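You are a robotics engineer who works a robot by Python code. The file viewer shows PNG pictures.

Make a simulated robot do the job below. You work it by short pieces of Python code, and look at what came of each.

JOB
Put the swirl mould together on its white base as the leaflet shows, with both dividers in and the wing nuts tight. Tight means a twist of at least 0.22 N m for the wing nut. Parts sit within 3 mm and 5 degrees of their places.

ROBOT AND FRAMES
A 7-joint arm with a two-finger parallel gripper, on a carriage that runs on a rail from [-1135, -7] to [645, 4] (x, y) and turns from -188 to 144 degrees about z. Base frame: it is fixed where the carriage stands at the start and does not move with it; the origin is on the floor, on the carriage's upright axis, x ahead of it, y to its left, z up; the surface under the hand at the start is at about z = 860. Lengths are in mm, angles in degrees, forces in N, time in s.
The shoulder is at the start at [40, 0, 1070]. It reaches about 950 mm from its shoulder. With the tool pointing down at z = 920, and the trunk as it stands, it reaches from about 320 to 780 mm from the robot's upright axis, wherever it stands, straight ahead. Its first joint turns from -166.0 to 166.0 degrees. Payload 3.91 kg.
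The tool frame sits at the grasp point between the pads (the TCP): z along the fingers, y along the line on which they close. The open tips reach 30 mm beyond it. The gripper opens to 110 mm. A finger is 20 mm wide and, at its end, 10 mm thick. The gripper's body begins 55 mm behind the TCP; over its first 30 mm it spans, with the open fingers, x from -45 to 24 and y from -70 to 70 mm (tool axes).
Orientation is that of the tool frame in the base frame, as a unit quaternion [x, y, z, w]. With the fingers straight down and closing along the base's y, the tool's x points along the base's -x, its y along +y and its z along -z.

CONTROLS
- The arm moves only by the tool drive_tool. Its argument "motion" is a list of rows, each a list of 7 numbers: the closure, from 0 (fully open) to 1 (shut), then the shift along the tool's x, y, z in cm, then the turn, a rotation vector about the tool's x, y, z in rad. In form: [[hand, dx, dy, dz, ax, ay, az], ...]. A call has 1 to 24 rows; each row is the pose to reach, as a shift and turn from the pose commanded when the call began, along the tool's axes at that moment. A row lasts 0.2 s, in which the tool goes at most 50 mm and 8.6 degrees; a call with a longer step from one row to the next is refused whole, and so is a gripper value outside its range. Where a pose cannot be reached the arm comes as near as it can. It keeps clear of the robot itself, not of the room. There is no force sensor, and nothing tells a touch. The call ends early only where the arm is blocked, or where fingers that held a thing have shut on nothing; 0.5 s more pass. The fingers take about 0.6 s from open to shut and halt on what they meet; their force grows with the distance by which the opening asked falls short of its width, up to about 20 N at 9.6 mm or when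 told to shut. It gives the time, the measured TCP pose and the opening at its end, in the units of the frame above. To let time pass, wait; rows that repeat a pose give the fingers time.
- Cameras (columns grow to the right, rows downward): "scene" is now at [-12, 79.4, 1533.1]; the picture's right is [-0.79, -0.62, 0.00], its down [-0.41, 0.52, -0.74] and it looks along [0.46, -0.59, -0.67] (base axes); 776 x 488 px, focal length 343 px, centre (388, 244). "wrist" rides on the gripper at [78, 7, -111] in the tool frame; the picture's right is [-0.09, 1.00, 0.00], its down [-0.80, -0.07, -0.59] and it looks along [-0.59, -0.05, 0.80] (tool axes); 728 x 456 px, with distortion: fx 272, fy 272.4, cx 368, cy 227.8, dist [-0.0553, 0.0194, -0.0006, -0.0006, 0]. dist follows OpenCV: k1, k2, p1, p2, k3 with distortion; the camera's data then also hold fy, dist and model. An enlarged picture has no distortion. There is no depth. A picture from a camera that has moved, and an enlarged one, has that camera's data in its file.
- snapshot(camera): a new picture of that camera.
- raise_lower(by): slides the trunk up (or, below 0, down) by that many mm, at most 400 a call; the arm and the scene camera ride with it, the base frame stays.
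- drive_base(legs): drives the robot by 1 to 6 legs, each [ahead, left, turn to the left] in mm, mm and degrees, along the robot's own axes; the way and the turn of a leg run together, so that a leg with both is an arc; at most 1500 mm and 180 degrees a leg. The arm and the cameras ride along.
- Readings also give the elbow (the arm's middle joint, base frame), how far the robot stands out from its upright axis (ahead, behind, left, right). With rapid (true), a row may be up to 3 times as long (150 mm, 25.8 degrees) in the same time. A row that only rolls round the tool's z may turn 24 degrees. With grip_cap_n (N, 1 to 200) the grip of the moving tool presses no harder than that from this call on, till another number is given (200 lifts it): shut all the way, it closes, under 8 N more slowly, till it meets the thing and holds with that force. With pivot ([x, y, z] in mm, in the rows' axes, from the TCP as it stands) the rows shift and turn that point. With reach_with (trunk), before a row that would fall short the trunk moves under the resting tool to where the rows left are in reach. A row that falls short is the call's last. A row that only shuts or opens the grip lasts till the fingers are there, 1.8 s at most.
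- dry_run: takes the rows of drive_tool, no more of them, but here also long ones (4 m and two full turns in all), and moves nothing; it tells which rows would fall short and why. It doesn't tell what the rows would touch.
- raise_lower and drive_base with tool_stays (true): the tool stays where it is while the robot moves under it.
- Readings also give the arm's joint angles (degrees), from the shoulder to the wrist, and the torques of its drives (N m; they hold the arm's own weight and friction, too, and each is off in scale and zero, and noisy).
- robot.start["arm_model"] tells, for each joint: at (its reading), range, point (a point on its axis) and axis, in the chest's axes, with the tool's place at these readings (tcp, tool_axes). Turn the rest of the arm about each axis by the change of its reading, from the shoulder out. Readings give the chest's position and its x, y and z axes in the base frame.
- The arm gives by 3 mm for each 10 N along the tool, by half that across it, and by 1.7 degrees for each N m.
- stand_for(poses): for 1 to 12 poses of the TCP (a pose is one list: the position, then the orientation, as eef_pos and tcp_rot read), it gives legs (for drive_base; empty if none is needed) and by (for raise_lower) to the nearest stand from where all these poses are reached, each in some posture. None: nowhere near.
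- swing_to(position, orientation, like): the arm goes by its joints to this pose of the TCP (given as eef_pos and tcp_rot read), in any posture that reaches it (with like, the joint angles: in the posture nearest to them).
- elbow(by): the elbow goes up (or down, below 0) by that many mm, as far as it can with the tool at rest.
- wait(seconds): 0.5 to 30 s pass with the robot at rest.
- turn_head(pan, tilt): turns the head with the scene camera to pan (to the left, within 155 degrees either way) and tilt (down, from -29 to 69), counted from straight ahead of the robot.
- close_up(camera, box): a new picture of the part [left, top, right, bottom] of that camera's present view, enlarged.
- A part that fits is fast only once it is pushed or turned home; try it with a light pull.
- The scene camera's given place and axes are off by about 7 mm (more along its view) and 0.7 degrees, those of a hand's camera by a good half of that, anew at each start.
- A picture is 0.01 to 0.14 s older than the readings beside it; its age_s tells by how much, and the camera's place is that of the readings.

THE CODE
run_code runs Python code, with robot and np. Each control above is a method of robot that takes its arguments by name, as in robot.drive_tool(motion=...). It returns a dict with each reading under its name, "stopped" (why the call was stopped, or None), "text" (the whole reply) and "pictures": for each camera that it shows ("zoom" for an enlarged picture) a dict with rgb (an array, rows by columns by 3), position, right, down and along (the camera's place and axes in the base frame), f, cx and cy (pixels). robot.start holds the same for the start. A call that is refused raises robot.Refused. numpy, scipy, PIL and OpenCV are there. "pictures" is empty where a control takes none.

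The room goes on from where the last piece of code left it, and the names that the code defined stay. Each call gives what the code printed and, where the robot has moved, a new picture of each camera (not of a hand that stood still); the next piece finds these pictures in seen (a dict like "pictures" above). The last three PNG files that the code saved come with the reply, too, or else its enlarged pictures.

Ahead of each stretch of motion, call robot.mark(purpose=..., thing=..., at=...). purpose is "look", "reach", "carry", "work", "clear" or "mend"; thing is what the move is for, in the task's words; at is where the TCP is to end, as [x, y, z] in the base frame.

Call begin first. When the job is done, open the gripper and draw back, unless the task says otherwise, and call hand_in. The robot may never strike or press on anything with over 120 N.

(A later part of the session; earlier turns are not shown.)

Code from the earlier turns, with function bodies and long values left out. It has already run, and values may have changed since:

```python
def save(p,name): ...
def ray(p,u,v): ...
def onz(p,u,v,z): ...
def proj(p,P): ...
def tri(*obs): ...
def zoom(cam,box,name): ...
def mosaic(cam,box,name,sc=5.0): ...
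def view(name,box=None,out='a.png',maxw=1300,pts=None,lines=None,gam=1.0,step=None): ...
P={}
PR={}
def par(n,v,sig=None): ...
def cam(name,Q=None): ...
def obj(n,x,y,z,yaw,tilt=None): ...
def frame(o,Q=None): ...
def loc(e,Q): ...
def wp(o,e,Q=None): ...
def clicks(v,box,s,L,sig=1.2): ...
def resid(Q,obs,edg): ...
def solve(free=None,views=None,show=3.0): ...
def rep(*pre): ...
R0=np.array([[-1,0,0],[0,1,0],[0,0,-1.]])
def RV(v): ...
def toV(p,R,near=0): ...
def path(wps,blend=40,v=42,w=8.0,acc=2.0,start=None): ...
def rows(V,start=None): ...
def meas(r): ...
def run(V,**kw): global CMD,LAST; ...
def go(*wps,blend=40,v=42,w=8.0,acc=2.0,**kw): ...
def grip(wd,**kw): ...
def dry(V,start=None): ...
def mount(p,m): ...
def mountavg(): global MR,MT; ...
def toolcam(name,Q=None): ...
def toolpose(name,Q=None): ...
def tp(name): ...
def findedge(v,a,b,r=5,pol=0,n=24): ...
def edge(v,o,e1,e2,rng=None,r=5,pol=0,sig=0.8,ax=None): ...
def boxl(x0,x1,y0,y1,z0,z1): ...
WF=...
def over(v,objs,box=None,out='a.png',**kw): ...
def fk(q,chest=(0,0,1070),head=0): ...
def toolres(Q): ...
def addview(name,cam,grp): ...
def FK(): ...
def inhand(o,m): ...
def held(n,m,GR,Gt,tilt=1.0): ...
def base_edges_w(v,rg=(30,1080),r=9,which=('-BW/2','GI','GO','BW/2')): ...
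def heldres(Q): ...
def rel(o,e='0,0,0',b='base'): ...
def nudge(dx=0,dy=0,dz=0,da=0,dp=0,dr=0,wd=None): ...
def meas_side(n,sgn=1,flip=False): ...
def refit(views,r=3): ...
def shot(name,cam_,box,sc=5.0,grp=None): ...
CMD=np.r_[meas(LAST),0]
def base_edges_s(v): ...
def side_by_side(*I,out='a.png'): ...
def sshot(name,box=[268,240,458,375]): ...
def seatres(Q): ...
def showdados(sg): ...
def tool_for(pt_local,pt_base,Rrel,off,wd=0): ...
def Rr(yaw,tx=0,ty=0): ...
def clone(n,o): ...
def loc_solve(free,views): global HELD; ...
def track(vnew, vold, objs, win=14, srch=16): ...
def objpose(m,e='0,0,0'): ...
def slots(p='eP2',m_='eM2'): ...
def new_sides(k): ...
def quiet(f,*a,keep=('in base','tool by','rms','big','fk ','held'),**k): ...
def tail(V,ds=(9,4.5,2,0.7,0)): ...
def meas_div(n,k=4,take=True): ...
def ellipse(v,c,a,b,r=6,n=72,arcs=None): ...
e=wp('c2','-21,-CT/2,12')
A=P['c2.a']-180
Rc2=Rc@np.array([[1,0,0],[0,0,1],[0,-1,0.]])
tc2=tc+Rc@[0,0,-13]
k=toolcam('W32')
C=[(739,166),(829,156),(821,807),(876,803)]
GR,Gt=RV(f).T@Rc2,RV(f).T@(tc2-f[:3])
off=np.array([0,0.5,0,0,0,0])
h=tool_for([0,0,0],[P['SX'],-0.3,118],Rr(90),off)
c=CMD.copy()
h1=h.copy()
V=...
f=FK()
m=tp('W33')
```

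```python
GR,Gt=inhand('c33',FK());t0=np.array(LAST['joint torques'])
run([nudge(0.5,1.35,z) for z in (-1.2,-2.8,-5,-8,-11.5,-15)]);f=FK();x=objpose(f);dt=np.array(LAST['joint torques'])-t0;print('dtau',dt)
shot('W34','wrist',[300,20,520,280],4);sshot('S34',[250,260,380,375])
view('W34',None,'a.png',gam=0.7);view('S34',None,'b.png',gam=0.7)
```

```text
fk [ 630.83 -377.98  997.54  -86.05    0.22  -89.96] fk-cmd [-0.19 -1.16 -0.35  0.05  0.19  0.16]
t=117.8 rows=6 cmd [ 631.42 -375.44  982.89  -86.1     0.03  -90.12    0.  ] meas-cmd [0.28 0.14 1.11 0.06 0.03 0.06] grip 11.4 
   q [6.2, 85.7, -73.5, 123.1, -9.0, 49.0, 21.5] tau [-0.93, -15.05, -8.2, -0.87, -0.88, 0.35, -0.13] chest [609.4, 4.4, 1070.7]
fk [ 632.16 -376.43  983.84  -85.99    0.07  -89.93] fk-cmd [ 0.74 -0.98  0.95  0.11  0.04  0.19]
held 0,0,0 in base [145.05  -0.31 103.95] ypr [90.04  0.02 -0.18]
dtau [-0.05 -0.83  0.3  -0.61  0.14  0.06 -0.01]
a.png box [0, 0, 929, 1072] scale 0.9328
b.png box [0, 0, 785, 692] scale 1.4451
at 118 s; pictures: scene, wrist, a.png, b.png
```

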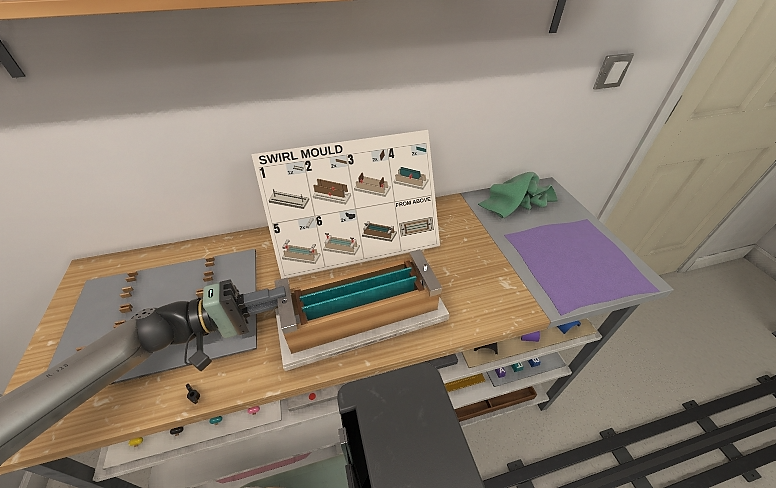

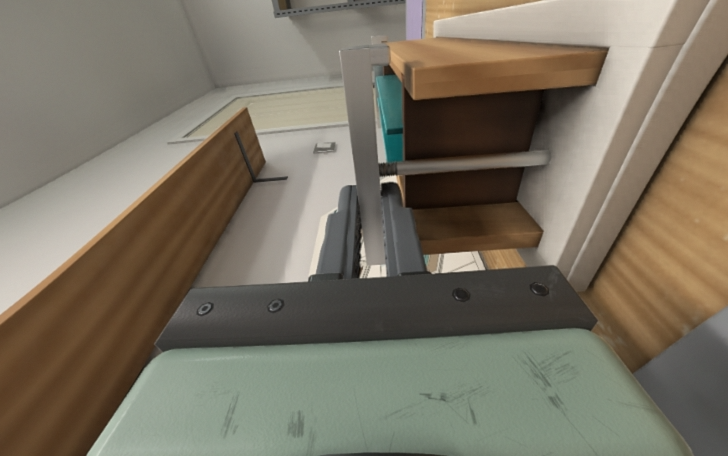

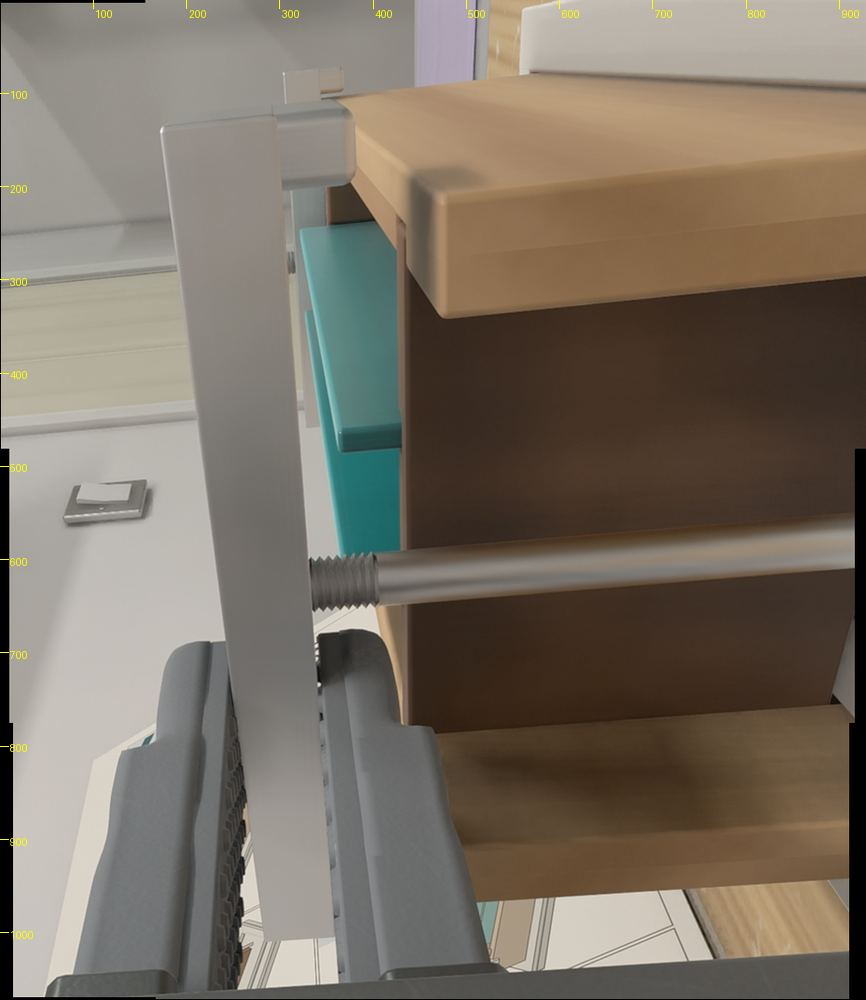

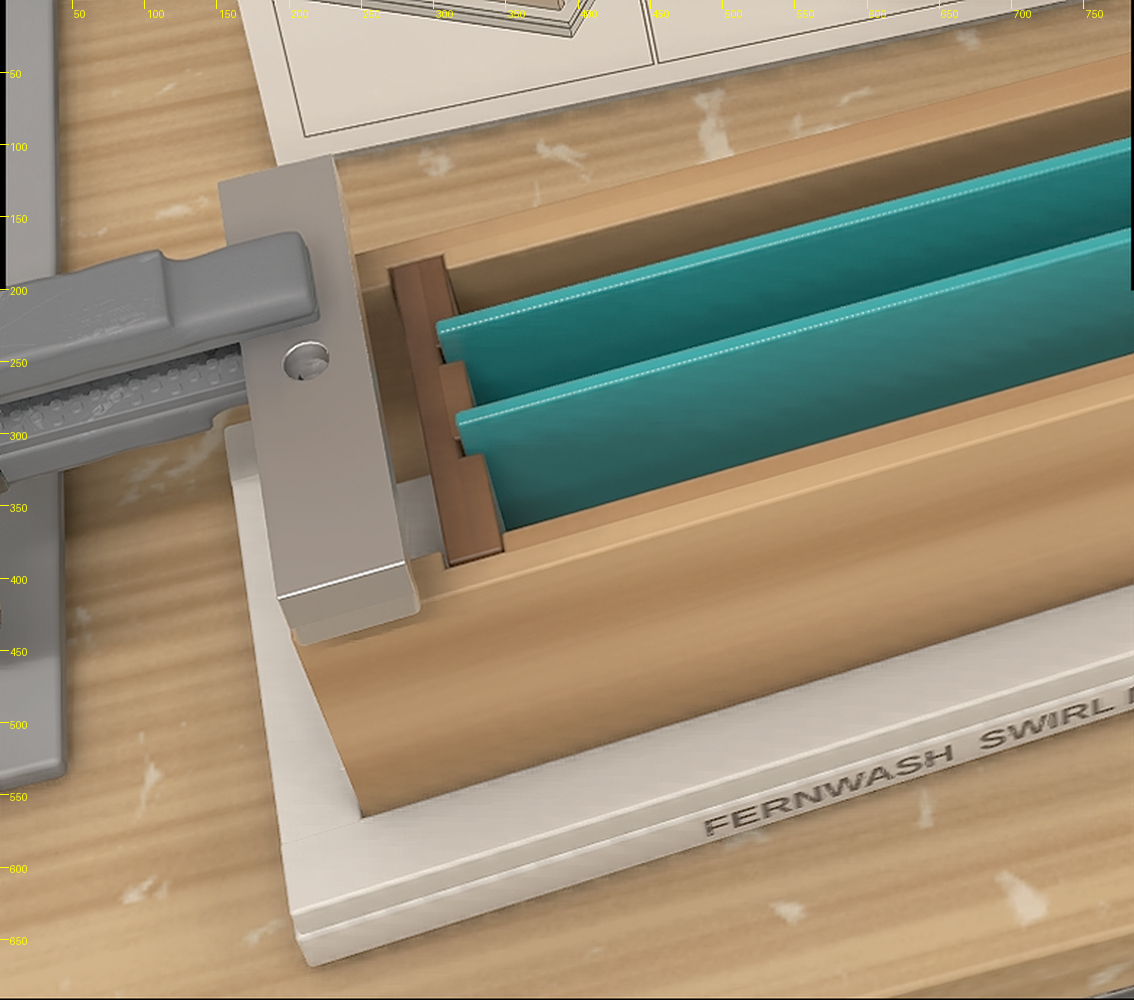

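```python
go(nudge(-0.5,-0.2,-16.8),v=5,acc=2.5);f=FK();x=objpose(f);dt=np.array(LAST['joint torques'])-t0;print('dtau',dt)
shot('W34','wrist',[300,20,520,280],4);sshot('S34',[250,260,380,375])
view('W34',None,'a.png',gam=0.7);view('S34',None,'b.png',gam=0.7)
```

```text
t=119.2 rows=6 cmd [ 630.94 -375.68  966.09  -86.1     0.03  -90.12    0.  ] meas-cmd [ 0.06  1.08  2.31  0.   -0.03  0.  ] grip 11.4 
   q [6.6, 87.1, -71.7, 122.5, -7.9, 49.0, 22.8] tau [-0.56, -14.08, -6.44, -0.4, -0.39, 0.16, -0.14] chest [609.5, 4.5, 1070.8]
fk [ 631.56 -376.06  967.76  -86.02   -0.01  -90.06] fk-cmd [ 0.62 -0.38  1.67  0.08 -0.04  0.06]
held 0,0,0 in base [144.5    0.13  87.89] ypr [90.01  0.1  -0.05]
dtau [ 0.32  0.14  2.06 -0.14  0.63 -0.13 -0.02]
a.png box [0, 0, 929, 1072] scale 0.9328
b.png box [0, 0, 785, 692] scale 1.4451
at 119 s; pictures: scene, wrist, a.png, b.png
```

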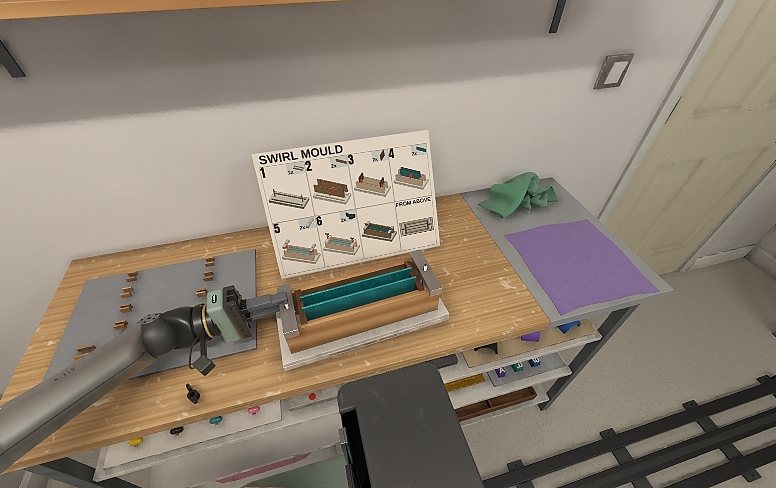

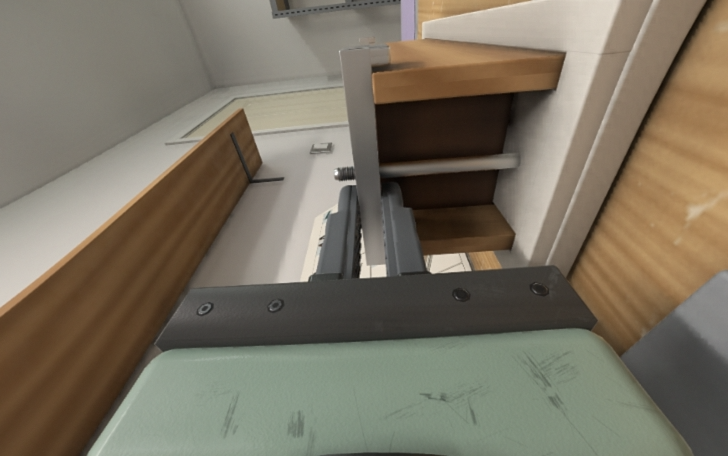

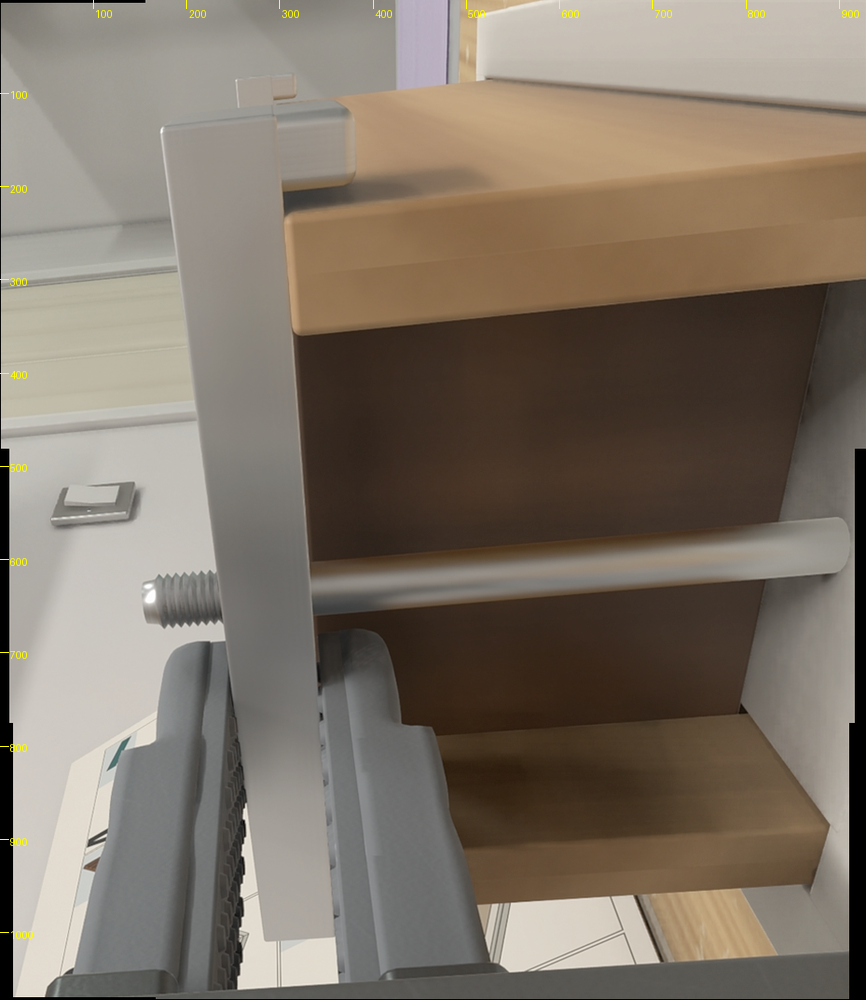

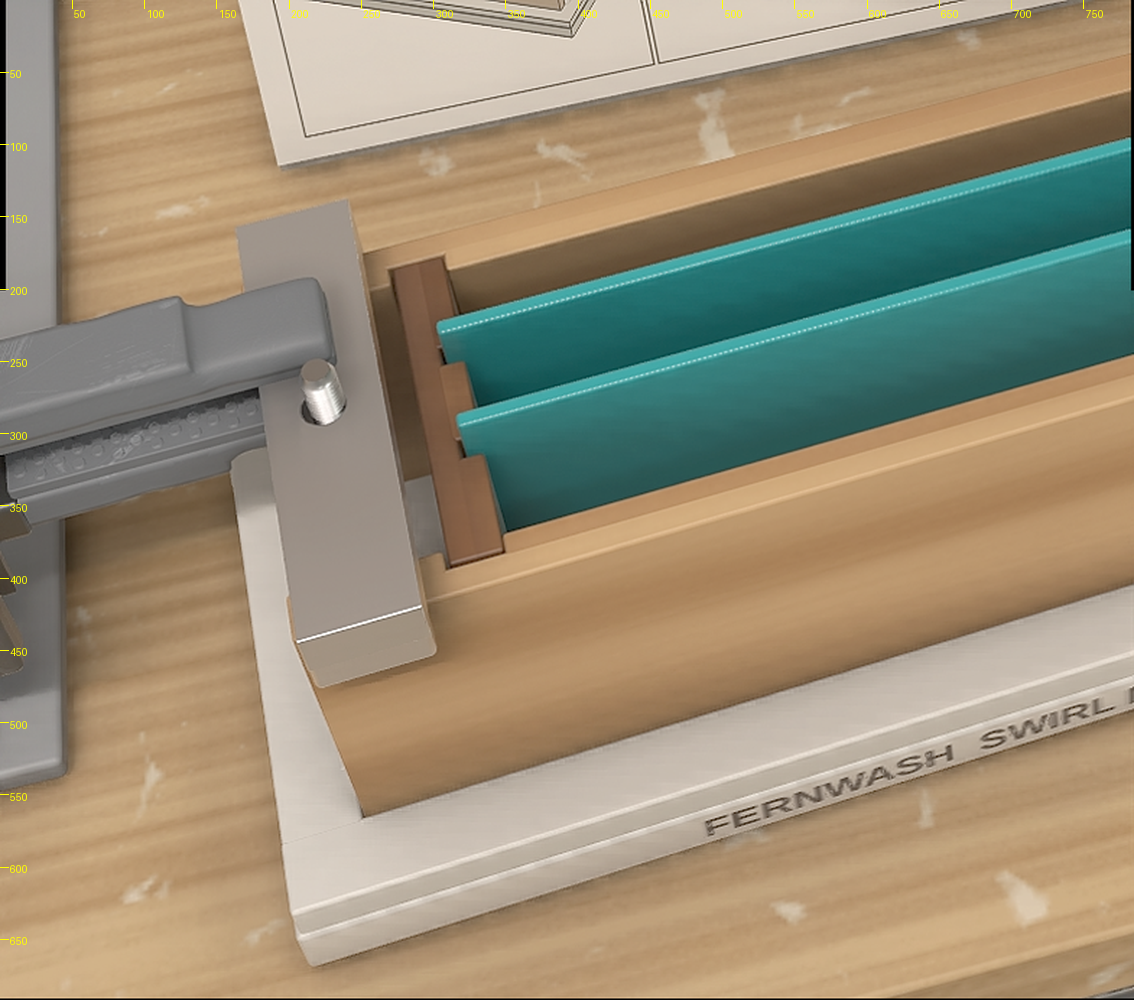

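```python
for n,v in dict(WH=24,W1=13,W2=22,WT=5).items(): par(n,v,10)
par('n1.a',100,60)
clicks('W28n',[0,0],1.7038,dict(n1={'0,0,NH':(551,478),'W2,WT/2,WH':(955,387),'W2,-WT/2,WH':(966,453),'W1,WT/2,WH':(795,450),'W1,-WT/2,WH':(801,513),'-W2,WT/2,WH':(270,648),'-W2,-WT/2,WH':(285,698),'-W1,WT/2,WH':(420,590),'-W1,-WT/2,WH':(435,643)}),sig=2)
clicks('W1',[1380,140],1.6129,dict(n1={'W2,WT/2,WH':(840,692),'W2,-WT/2,WH':(849,718),'-W2,WT/2,WH':(619,808),'-W2,-WT/2,WH':(629,835)}))
clicks('W15',[1700,450],2.5,dict(n2={'0,0,NH':(486,608),'-W2,-WT/2,WH':(568,433),'-W2,WT/2,WH':(659,429),'W2,-WT/2,WH':(432,905),'W2,WT/2,WH':(510,902)}),sig=1.5)
clicks('W8',[1350,150],1.1765,dict(n2={'W2,-WT/2,WH':(695,753),'W2,WT/2,WH':(718,745)}))
loc_solve(['gW28'],['W28'])
loc_solve(['n1','n2','NH','WH','W1','W2','WT','gW15','gW28'],['W28','W28n','W1','W15','W8','W2','s0_nuts','s0_base']);rep('n1','n2','NH','WH','W1','W2','WT','TZ')
c=cam('W28n');ztop=P['TZ']+P['NH'];ctr=wp('n1','0,0,NH')
for X,Y in [(600,364),(510,587),(482,493),(621,462)]: print(np.linalg.norm(onz(c,(X+.5)/1.7038,(Y+.5)/1.7038,ztop)-ctr))
for z in (859,860,861,862): print(z,[np.linalg.norm((onz(c,(X+.5)/1.7038,(Y+.5)/1.7038,z)-ctr)[:2]).round(2) for X,Y in [(500,247),(400,281),(340,335)]])
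e=np.r_[ctr[:2],893];A=P['n1.a']-180
c=CMD.copy();c1=nudge(50,0,2,wd=24)
V=tail(path([c1,[760,-320,975,(A+c[3])/2,0,-40,34],[e[0],e[1],945,A,0,0,34],[e[0],e[1],e[2],A,0,0,34]],blend=[15,50,20],w=8.3,acc=3),(6,2,0));print(len(V));dry(V)
```

```text
rms 0.22
rms 0.64
  big ('W8', 'e1', '-EL/2,-ET/2,EH') EL/2,-ET/2,EH [-3.4 -2. ]
n1.x=801.97(0.17) n1.y=-279.80(0.15) n1.a=114.42(0.30)
n2.x=1082.34(0.35) n2.y=-302.62(0.27) n2.a=2.09(0.33)
NH=11.36(0.32)
WH=19.06(0.31)
W1=11.17(0.10)
W2=20.67(0.08)
WT=5.27(0.14)
TZ=861.93(1.06)
8.952050489320984
9.093467351727673
4.352784854383312
4.247472577183407
859 [np.float64(8.75), np.float64(8.4), np.float64(8.8)]
860 [np.float64(9.38), np.float64(9.27), np.float64(9.52)]
861 [np.float64(10.06), np.float64(10.15), np.float64(10.26)]
862 [np.float64(10.77), np.float64(11.03), np.float64(11.03)]
18
every row is in reach
at 119 s; pictures: scene, wrist
```

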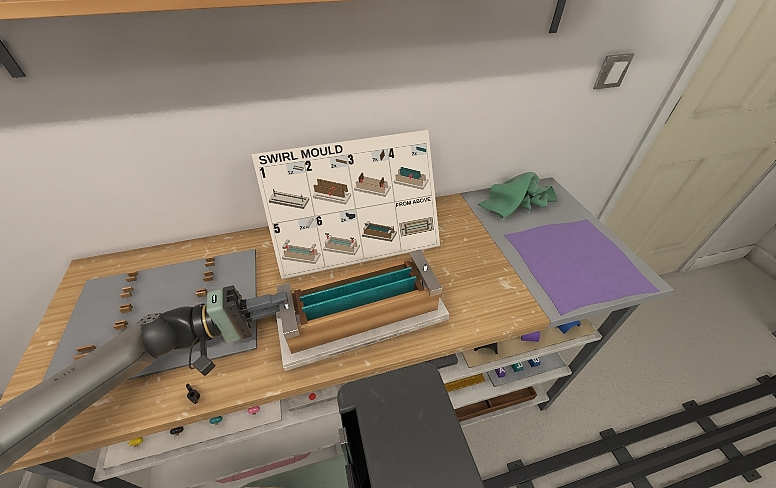

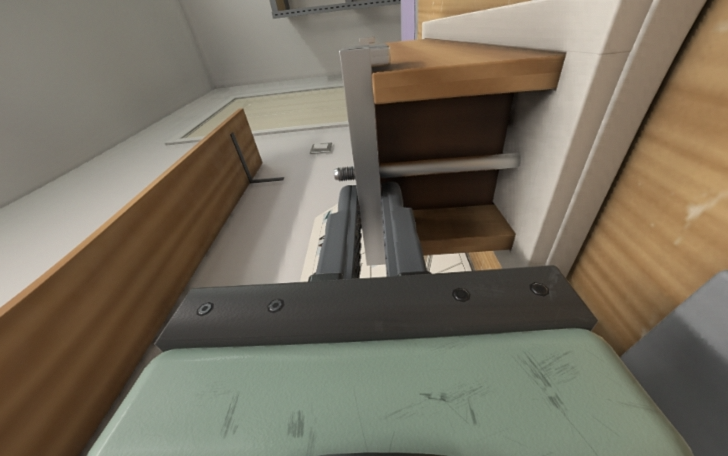

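```python
robot.mark(purpose='clear',thing='second clamp bar',at=[float(x) for x in c1[:3]])
run([nudge(0,0,1.0,wd=24)])
if LAST['grip_width']<20: grip(24)
robot.mark(purpose='reach',thing='first wing nut',at=[float(x) for x in e])
V=tail(path([c1,[760,-320,975,(A+c[3])/2,0,-40,34],[e[0],e[1],945,A,0,0,34],[e[0]+0.3,e[1],e[2],A,0,0,34]],blend=[15,50,20],w=8.3,acc=3),(7,3,1,0))
run(V);f=FK();print(f[:3]-e,LAST['elbow'])
shot('W35','wrist',[310,140,431,250],6)
NB=13.6
def circ(o,r,z,n=24): return [(f'{r*np.cos(a):.3f},{r*np.sin(a):.3f},{z}',f'{r*np.cos(a+2*np.pi/n):.3f},{r*np.sin(a+2*np.pi/n):.3f},{z}') for a in np.arange(n)*2*np.pi/n]
WF['n']=circ(0,9,'NH')+circ(0,4.3,'NH')+circ(0,9,'NH-13.6')+boxl('W1','W2','-WT/2','WT/2','WH','WH')+boxl('-W1','-W2','-WT/2','WT/2','WH','WH')
over('W35',['n1'],None,'a.png',gam=0.6)
```

```text
t=119.8 rows=1 cmd [ 630.94 -375.68  967.09  -86.1     0.03  -90.12   24.  ] meas-cmd [ 0.86 -0.12 -0.09  0.11 -0.03  0.  ] grip 23.7 
   q [6.6, 87.2, -71.6, 122.5, -7.8, 49.0, 22.9] tau [-0.46, -14.98, -7.98, -0.06, -0.86, 0.24, -0.15] chest [609.5, 4.4, 1070.7]
t=124.1 rows=19 cmd [ 802.27 -279.8   893.    -65.58    0.      0.     34.  ] meas-cmd [-0.87  1.3   0.4   0.08  0.1  -0.06] grip 33.9 
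   q [24.3, 23.6, -41.8, 140.3, 36.4, 26.4, -31.1] tau [-1.05, -10.51, -1.16, -4.6, -0.08, -0.2, -0.04] chest [609.5, 4.5, 1070.6]
fk [ 801.62 -279.8   892.93  -65.59    0.11   -0.18] fk-cmd [-0.65 -0.   -0.07 -0.01  0.11 -0.18]
[-0.35 -0.   -0.07] [801.9, -92.1, 1407.0]
a.png box [0, 0, 738, 663] scale 1.5083
at 124 s; pictures: scene, wrist, a.png
```

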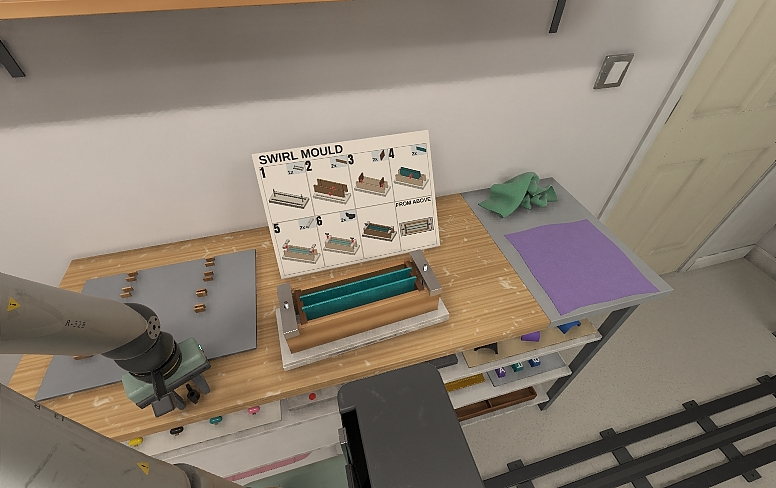

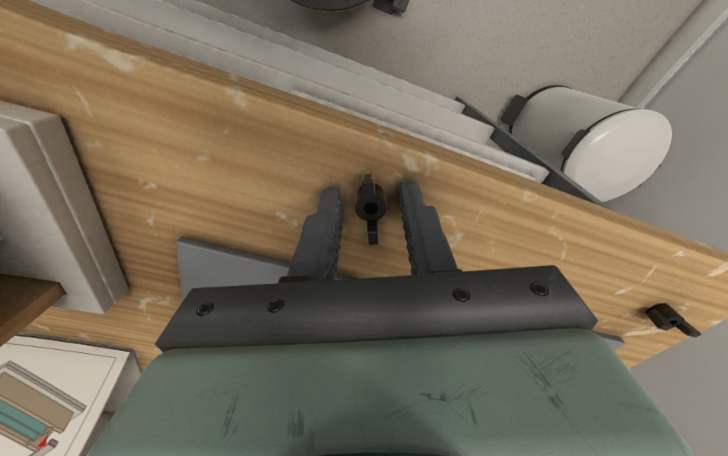

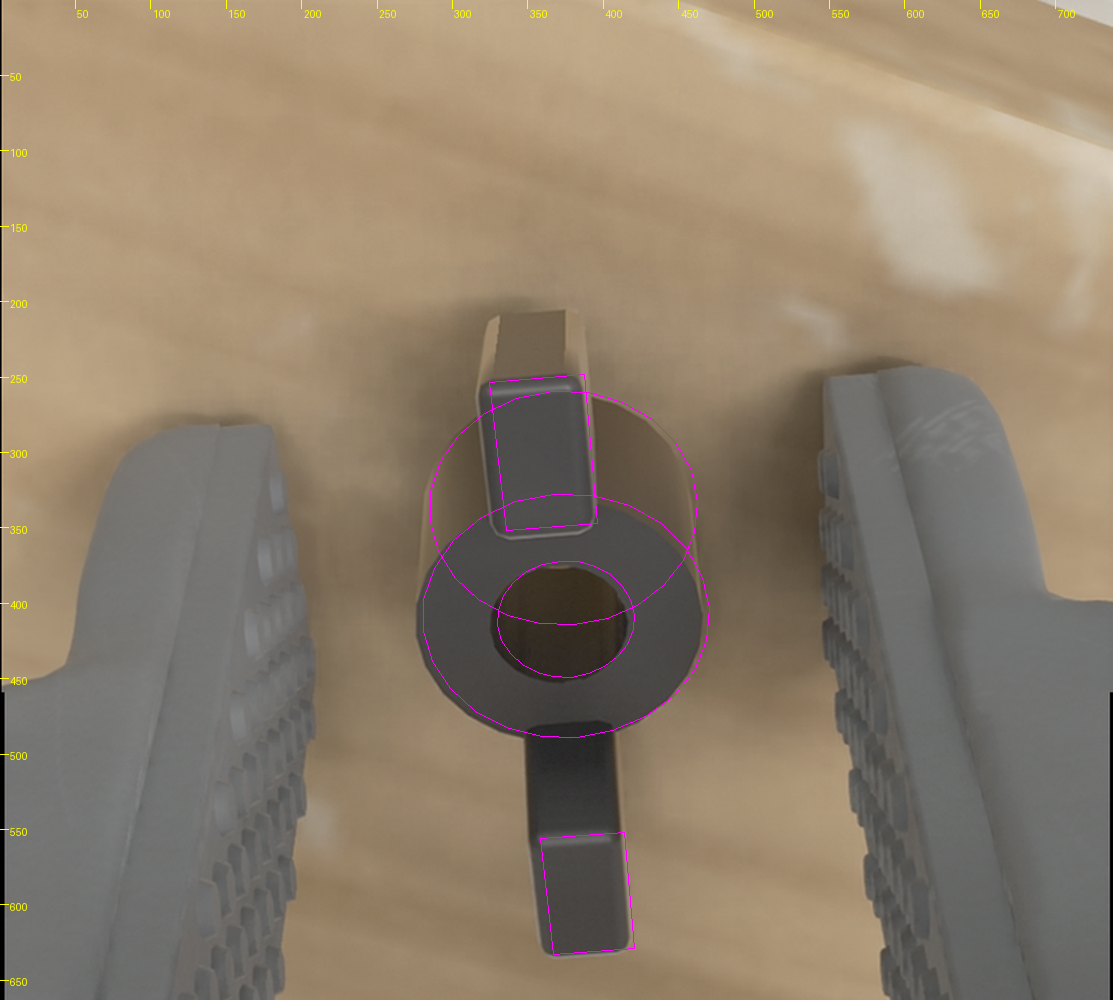

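```python
grip(0);f=FK()
shot('W36','wrist',[310,140,431,250],6);sshot('S36',[250,240,458,375])
view('W36',None,'a.png',gam=0.5);view('S36',None,'b.png')
```

```text
t=124.6 rows=1 cmd [ 802.27 -279.8   893.    -65.58    0.      0.      0.  ] meas-cmd [-0.87  1.3   0.4   0.08  0.1  -0.06] grip 17.2 
   q [24.3, 23.5, -41.8, 140.3, 36.4, 26.4, -31.1] tau [-0.6, -10.09, -0.74, -4.86, 0.01, -0.13, -0.08] chest [609.5, 4.4, 1070.6]
fk [ 801.91 -279.92  893.37  -65.59    0.03   -0.12] fk-cmd [-0.36 -0.13  0.37 -0.01  0.03 -0.12]
a.png box [0, 0, 738, 663] scale 1.5083
b.png box [0, 0, 1253, 812] scale 1.0375
at 125 s; pictures: scene, wrist, a.png, b.png
```

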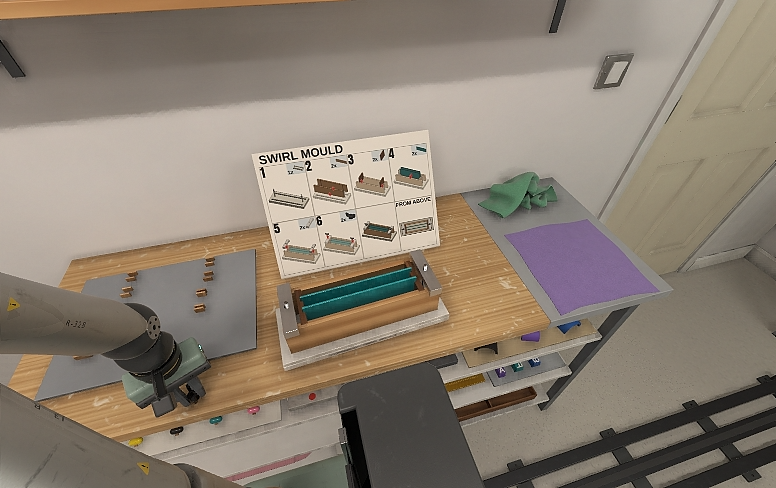

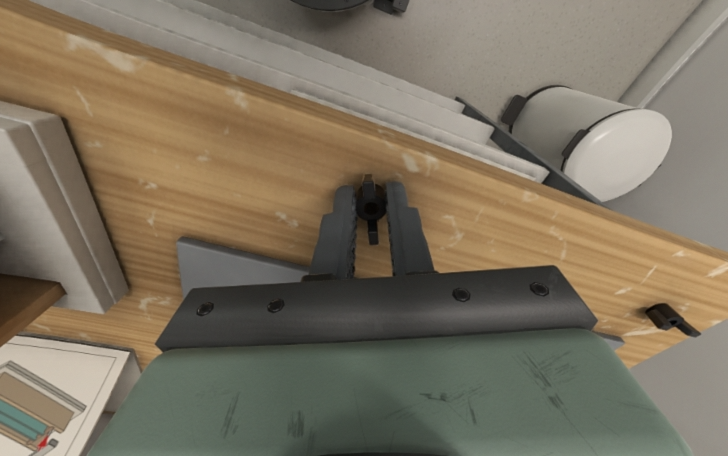

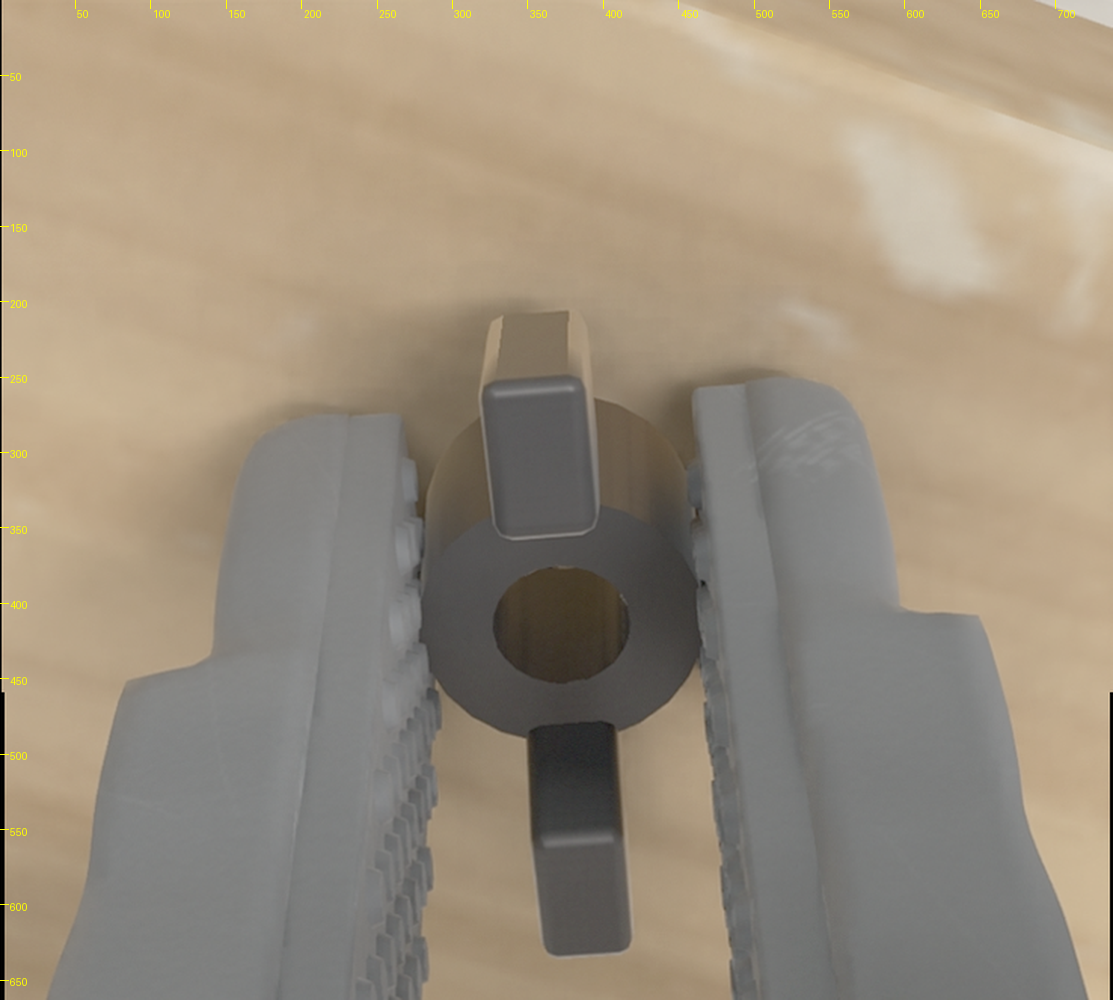

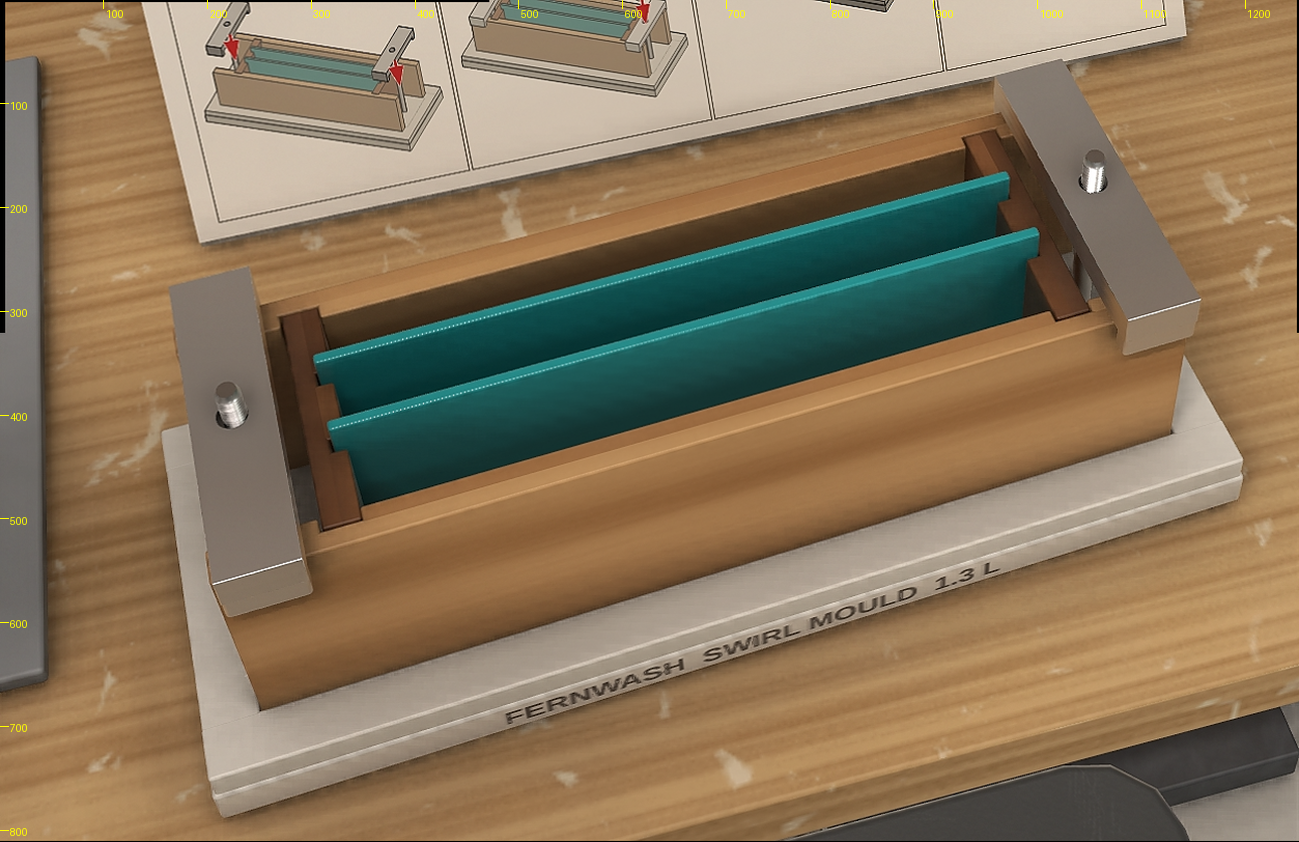

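```python
obj('cP',*wp('base','SX,0,87'),P['base.a']+90,0.05);obj('cM',*wp('base','-SX,0,87'),P['base.a']+90,0.05)
for o in ['cP','cM']: PR[o+'.z']=(P['BZ']+87,0.15)
clicks('S36',[0,0],1.0375,dict(cP={'-CL/2,-CW/2,0':(168,287),'-CL/2,CW/2,0':(248,267),'CL/2,CW/2,0':(303,559),'CL/2,-CW/2,0':(212,584)},cM={'-CL/2,-CW/2,0':(995,75),'-CL/2,CW/2,0':(1062,58),'CL/2,CW/2,0':(1201,298),'CL/2,-CW/2,0':(1127,320)},base={'SX,0,SZ':(227,390),'-SX,0,SZ':(1096,156)}),sig=1.0)
loc_solve(['cP','cM','gS36'],['S36']);rel('cP');rel('cM')
k=toolcam('W36');o,d=ray(k,562/1.5083,625.5/1.5083);zt=893.3-873.3;nh=o+d*(zt-o[2])/d[2];print('nut top centre in tool',nh)
Gt=nh+[0,0,NB];GR=R0.copy()
off=np.array([-0.2,0.7,0,0,0,0.05])
CMD0=CMD.copy();CMD[3]=0
h=tool_for([0,0,0],[P['SX'],0,P['SZ']+3],Rr(46),off);CMD=CMD0;print(h)
robot.mark(purpose='carry',thing='first wing nut',at=[float(h[0]),float(h[1]),1016])
c=CMD.copy();h1=h.copy();h1[2]=1050
V=tail(path([[c[0],c[1],930,c[3],0,0,0],[740,-305,1050,-10,0,0,0],h1,h],blend=[15,60,15],v=42,w=8.4,acc=3),(6,2.5,0.8,0));print(len(V));dry(V)
run(V);f=FK();objpose(f)
shot('W37','wrist',[220,60,520,290],5);sshot('S37',[220,240,350,375])
held('n37',f,GR,Gt,tilt=2);P['n37.z']+=NB-P['NH']
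over('W37',['base','cP','n37','sF4','sN4'],out='a.png');view('S37',None,'b.png',gam=0.6);view('W37',None,'c.png',gam=0.7)
```

```text
rms 0.41
cP in base [145.29   0.11  86.99] ypr [90.08 -0.01 -0.  ]
cM in base [-143.93   -0.2    87.  ] ypr [89.88 -0.    0.  ]
nut top centre in tool [-0.91 -0.17 20.  ]
[ 603.72 -359.78 1022.24   50.17    0.     -0.05    0.  ]
21
every row is in reach
t=129.2 rows=21 cmd [ 603.72 -359.78 1022.24   50.17    0.     -0.05    0.  ] meas-cmd [-1.82 -0.32 -0.84 -0.02  0.05 -0.05] grip 16.8 
   q [38.7, 12.5, -64.6, 126.9, 15.2, 48.6, -162.6] tau [-0.86, -6.11, -0.89, -7.76, -0.09, -0.1, -0.03] chest [609.6, 4.3, 1070.8]
fk [ 603.13 -359.94 1022.1    50.08    0.04   -0.1 ] fk-cmd [-0.59 -0.16 -0.13 -0.1   0.04 -0.05]
held 0,0,0 in base [143.75  -0.89 102.65] ypr [45.9   0.04 -0.1 ]
a.png box [0, 0, 1561, 1179] scale 0.8328
b.png box [0, 0, 785, 812] scale 1.2315
c.png box [0, 0, 1561, 1179] scale 0.8328
at 129 s; pictures: scene, wrist, a.png, b.png, c.png
```

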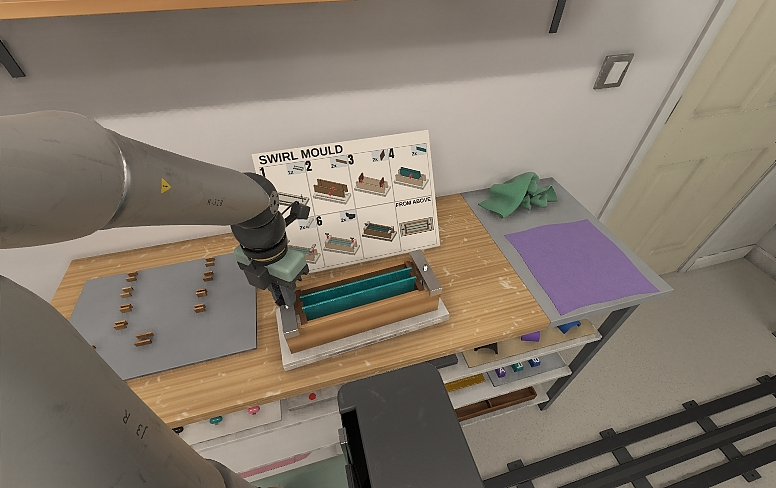

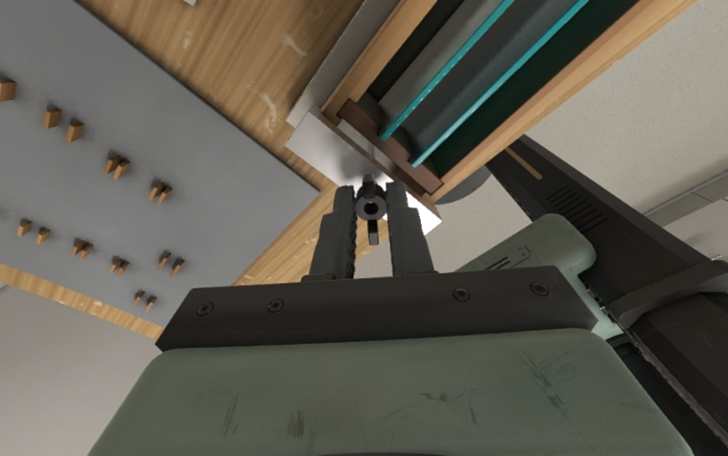

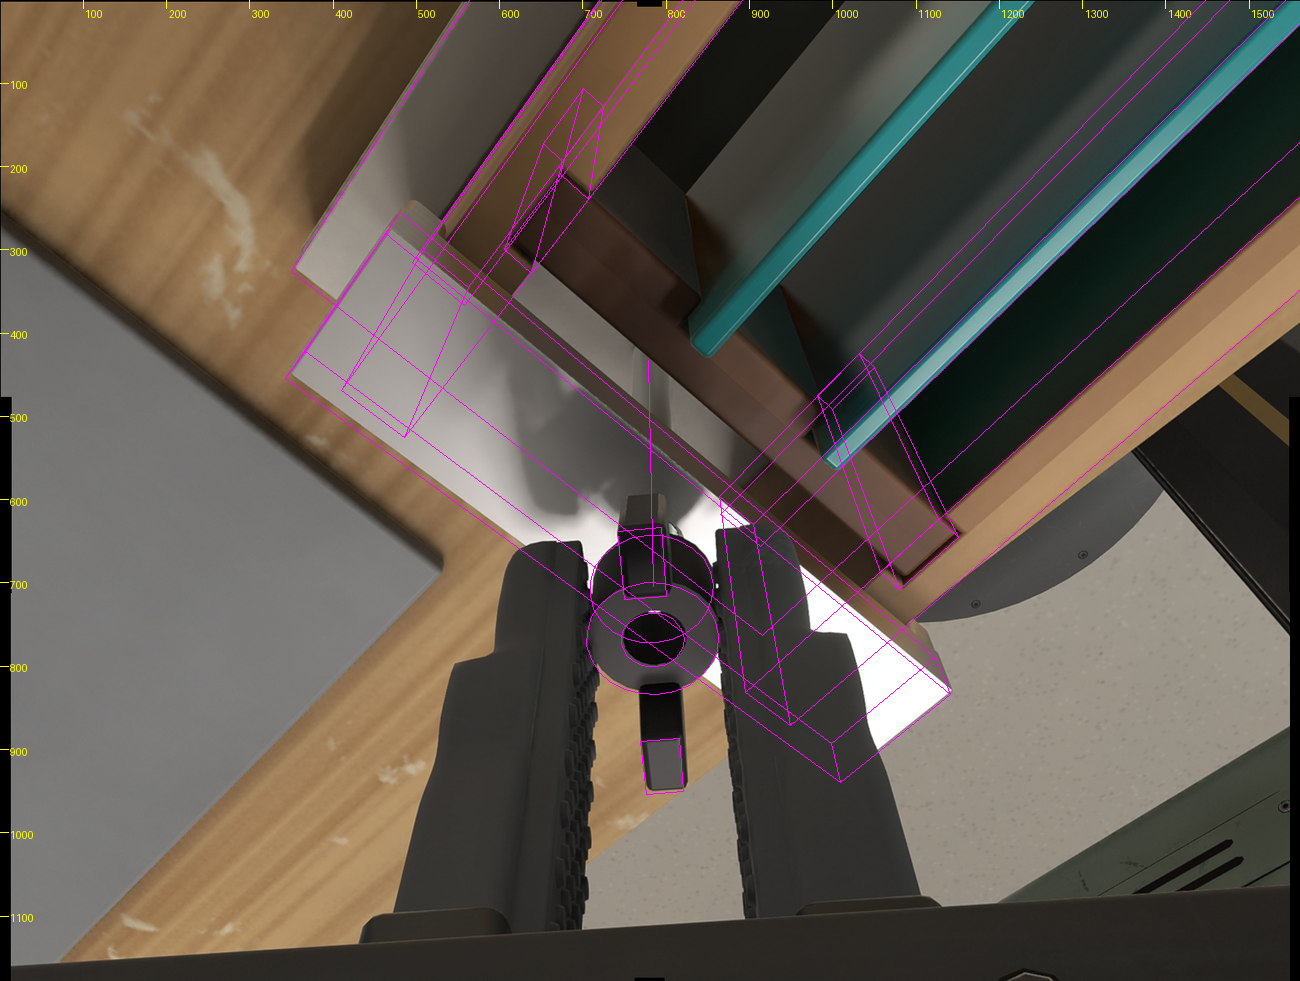

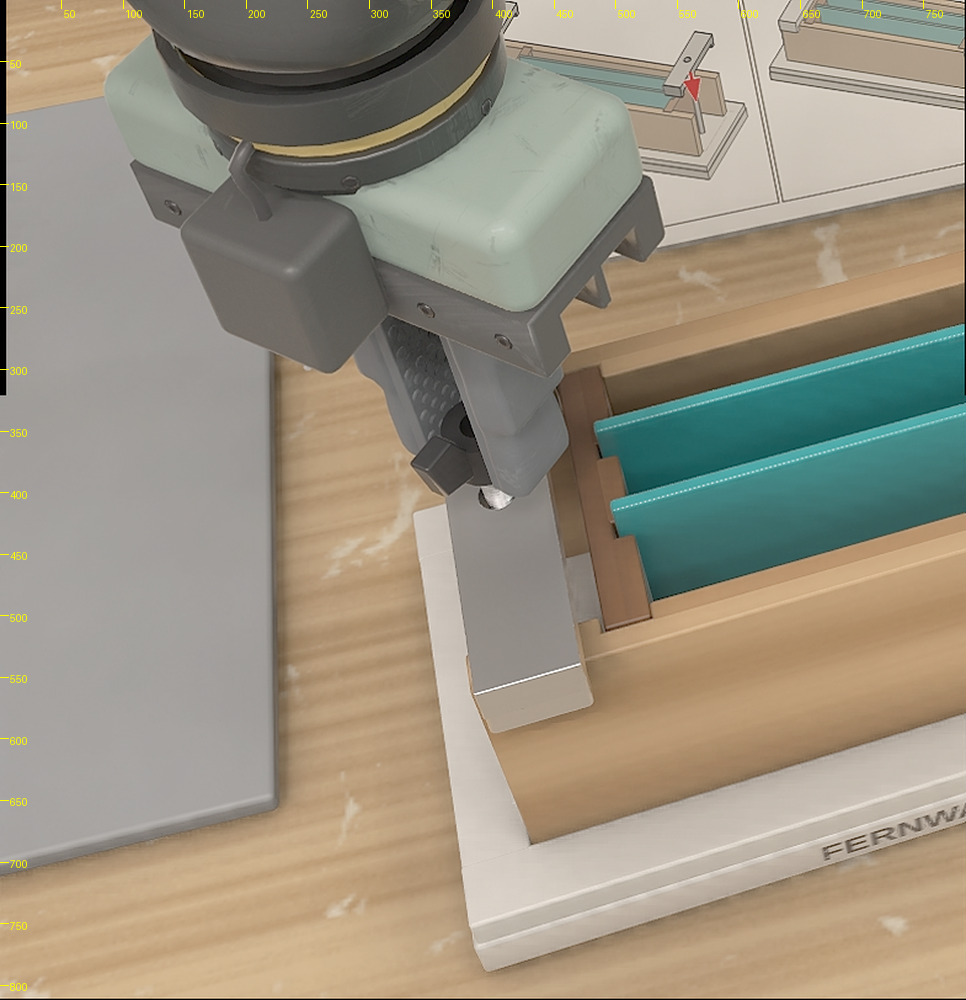

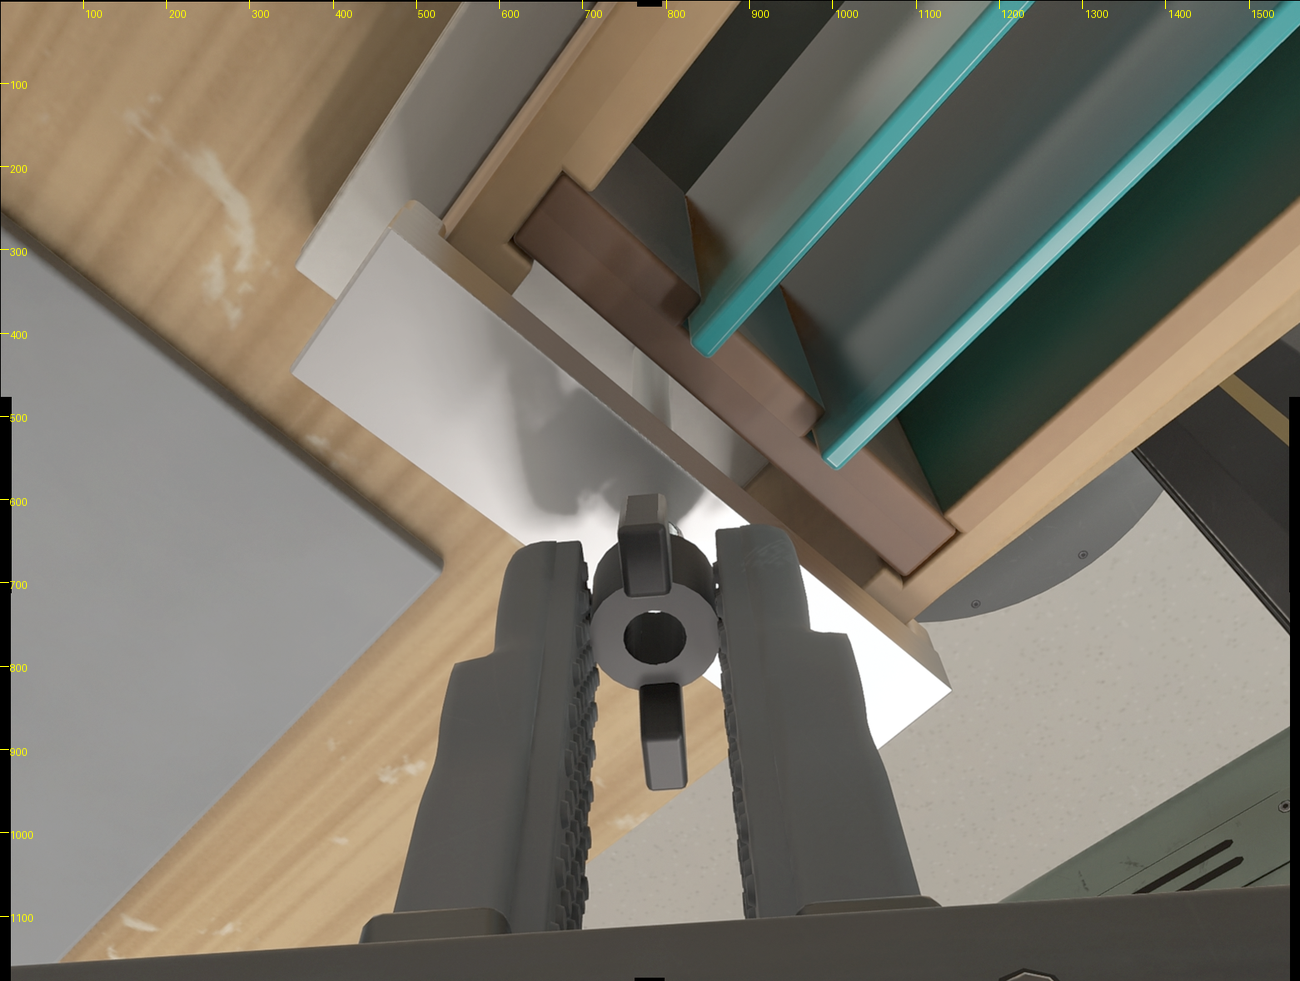

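```python
clicks('W37',[0,0],0.8328,dict(cP={'-CL/2,-CW/2,0':(290,373),'-CL/2,CW/2,0':(392,227),'CL/2,CW/2,0':(952,689)},base={'BL/2,-BW/2,0':(295,267)},sF4={'DI,ST/2-DD,SH':(563,169),'DO,ST/2-DD,SH':(508,244)},sN4={'-DI,ST/2-DD,SH':(962,532),'-DO,ST/2-DD,SH':(904,586)}),sig=1.5)
edge('W37','sN4','-100,ST/2,SH','-50,ST/2,SH',r=4,sig=1.5);edge('W37','sF4','110,ST/2,SH','90,ST/2,SH',r=4,sig=1.5)
loc_solve(['gW37'],['W37']);m=tp('W37')
k=toolcam('W37');o,d=ray(k,655.5/.8328,638/.8328);nh=o+d*(20-o[2])/d[2];print(nh);Gt=nh+[0,0,NB];objpose(m)
```

```text
W37 sN4 -100,ST/2,SH -50,ST/2,SH inl 1.0 off [2.9 3.7]
W37 sF4 110,ST/2,SH 90,ST/2,SH inl 1.0 off [-2.6 -2.2]
rms 1.2
tool by vision [ 603.75 -359.78 1021.91   50.17    0.1    -0.  ] vis-cmd [ 0.03 -0.   -0.33 -0.    0.1   0.05] vis-meas [1.85 0.32 0.51 0.01 0.05 0.1 ]
[-0.81 -0.09 20.  ]
held 0,0,0 in base [144.19  -0.78 102.46] ypr [46.   0.1 -0. ]
at 129 s; pictures: none, as the robot has not moved
```

```python
t0=np.array(LAST['joint torques'])
run([nudge(0,0.75,z,0,-0.05) for z in (-0.6,-1.6,-3,-4.5,-6)]);f=FK();x=objpose(f);dt=np.array(LAST['joint torques'])-t0;print('dtau',dt)
shot('W38','wrist',[220,60,520,290],5)
track('W38','W37',['cP','base','sF4','sN4']);loc_solve(['gW38'],['W38']);m=tp('W38');objpose(m)
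view('W38',[550,500,1050,1000],'a.png',gam=0.6)
```

```text
t=130.5 rows=5 cmd [ 603.66 -359.03 1016.24   50.17   -0.05   -0.05    0.  ] meas-cmd [-2.16  0.43  2.66 -0.02  0.1  -0.05] grip 16.8 
   q [41.9, 11.9, -61.1, 127.0, 14.1, 48.1, -161.7] tau [-1.04, -4.53, 1.24, -5.58, 0.44, -0.52, -0.12] chest [609.4, 4.8, 1070.1]
fk [ 602.   -359.79 1019.66   50.11   -0.06   -0.02] fk-cmd [-1.67 -0.76  3.43 -0.07 -0.01  0.03]
held 0,0,0 in base [142.51  -0.6  100.21] ypr [45.93 -0.06 -0.02]
dtau [-0.18  1.58  2.13  2.18  0.53 -0.42 -0.09]
rms 0.78
tool by vision [ 601.84 -359.7  1019.75   50.14   -0.02    0.02] vis-cmd [-1.82 -0.67  3.52 -0.03  0.03  0.07] vis-meas [ 0.34 -1.1   0.85 -0.02 -0.06  0.12]
held 0,0,0 in base [142.33  -0.5  100.3 ] ypr [45.97 -0.02  0.02]
a.png box [550, 500, 1050, 1000] scale 2.0
at 131 s; pictures: scene, wrist, a.png
```

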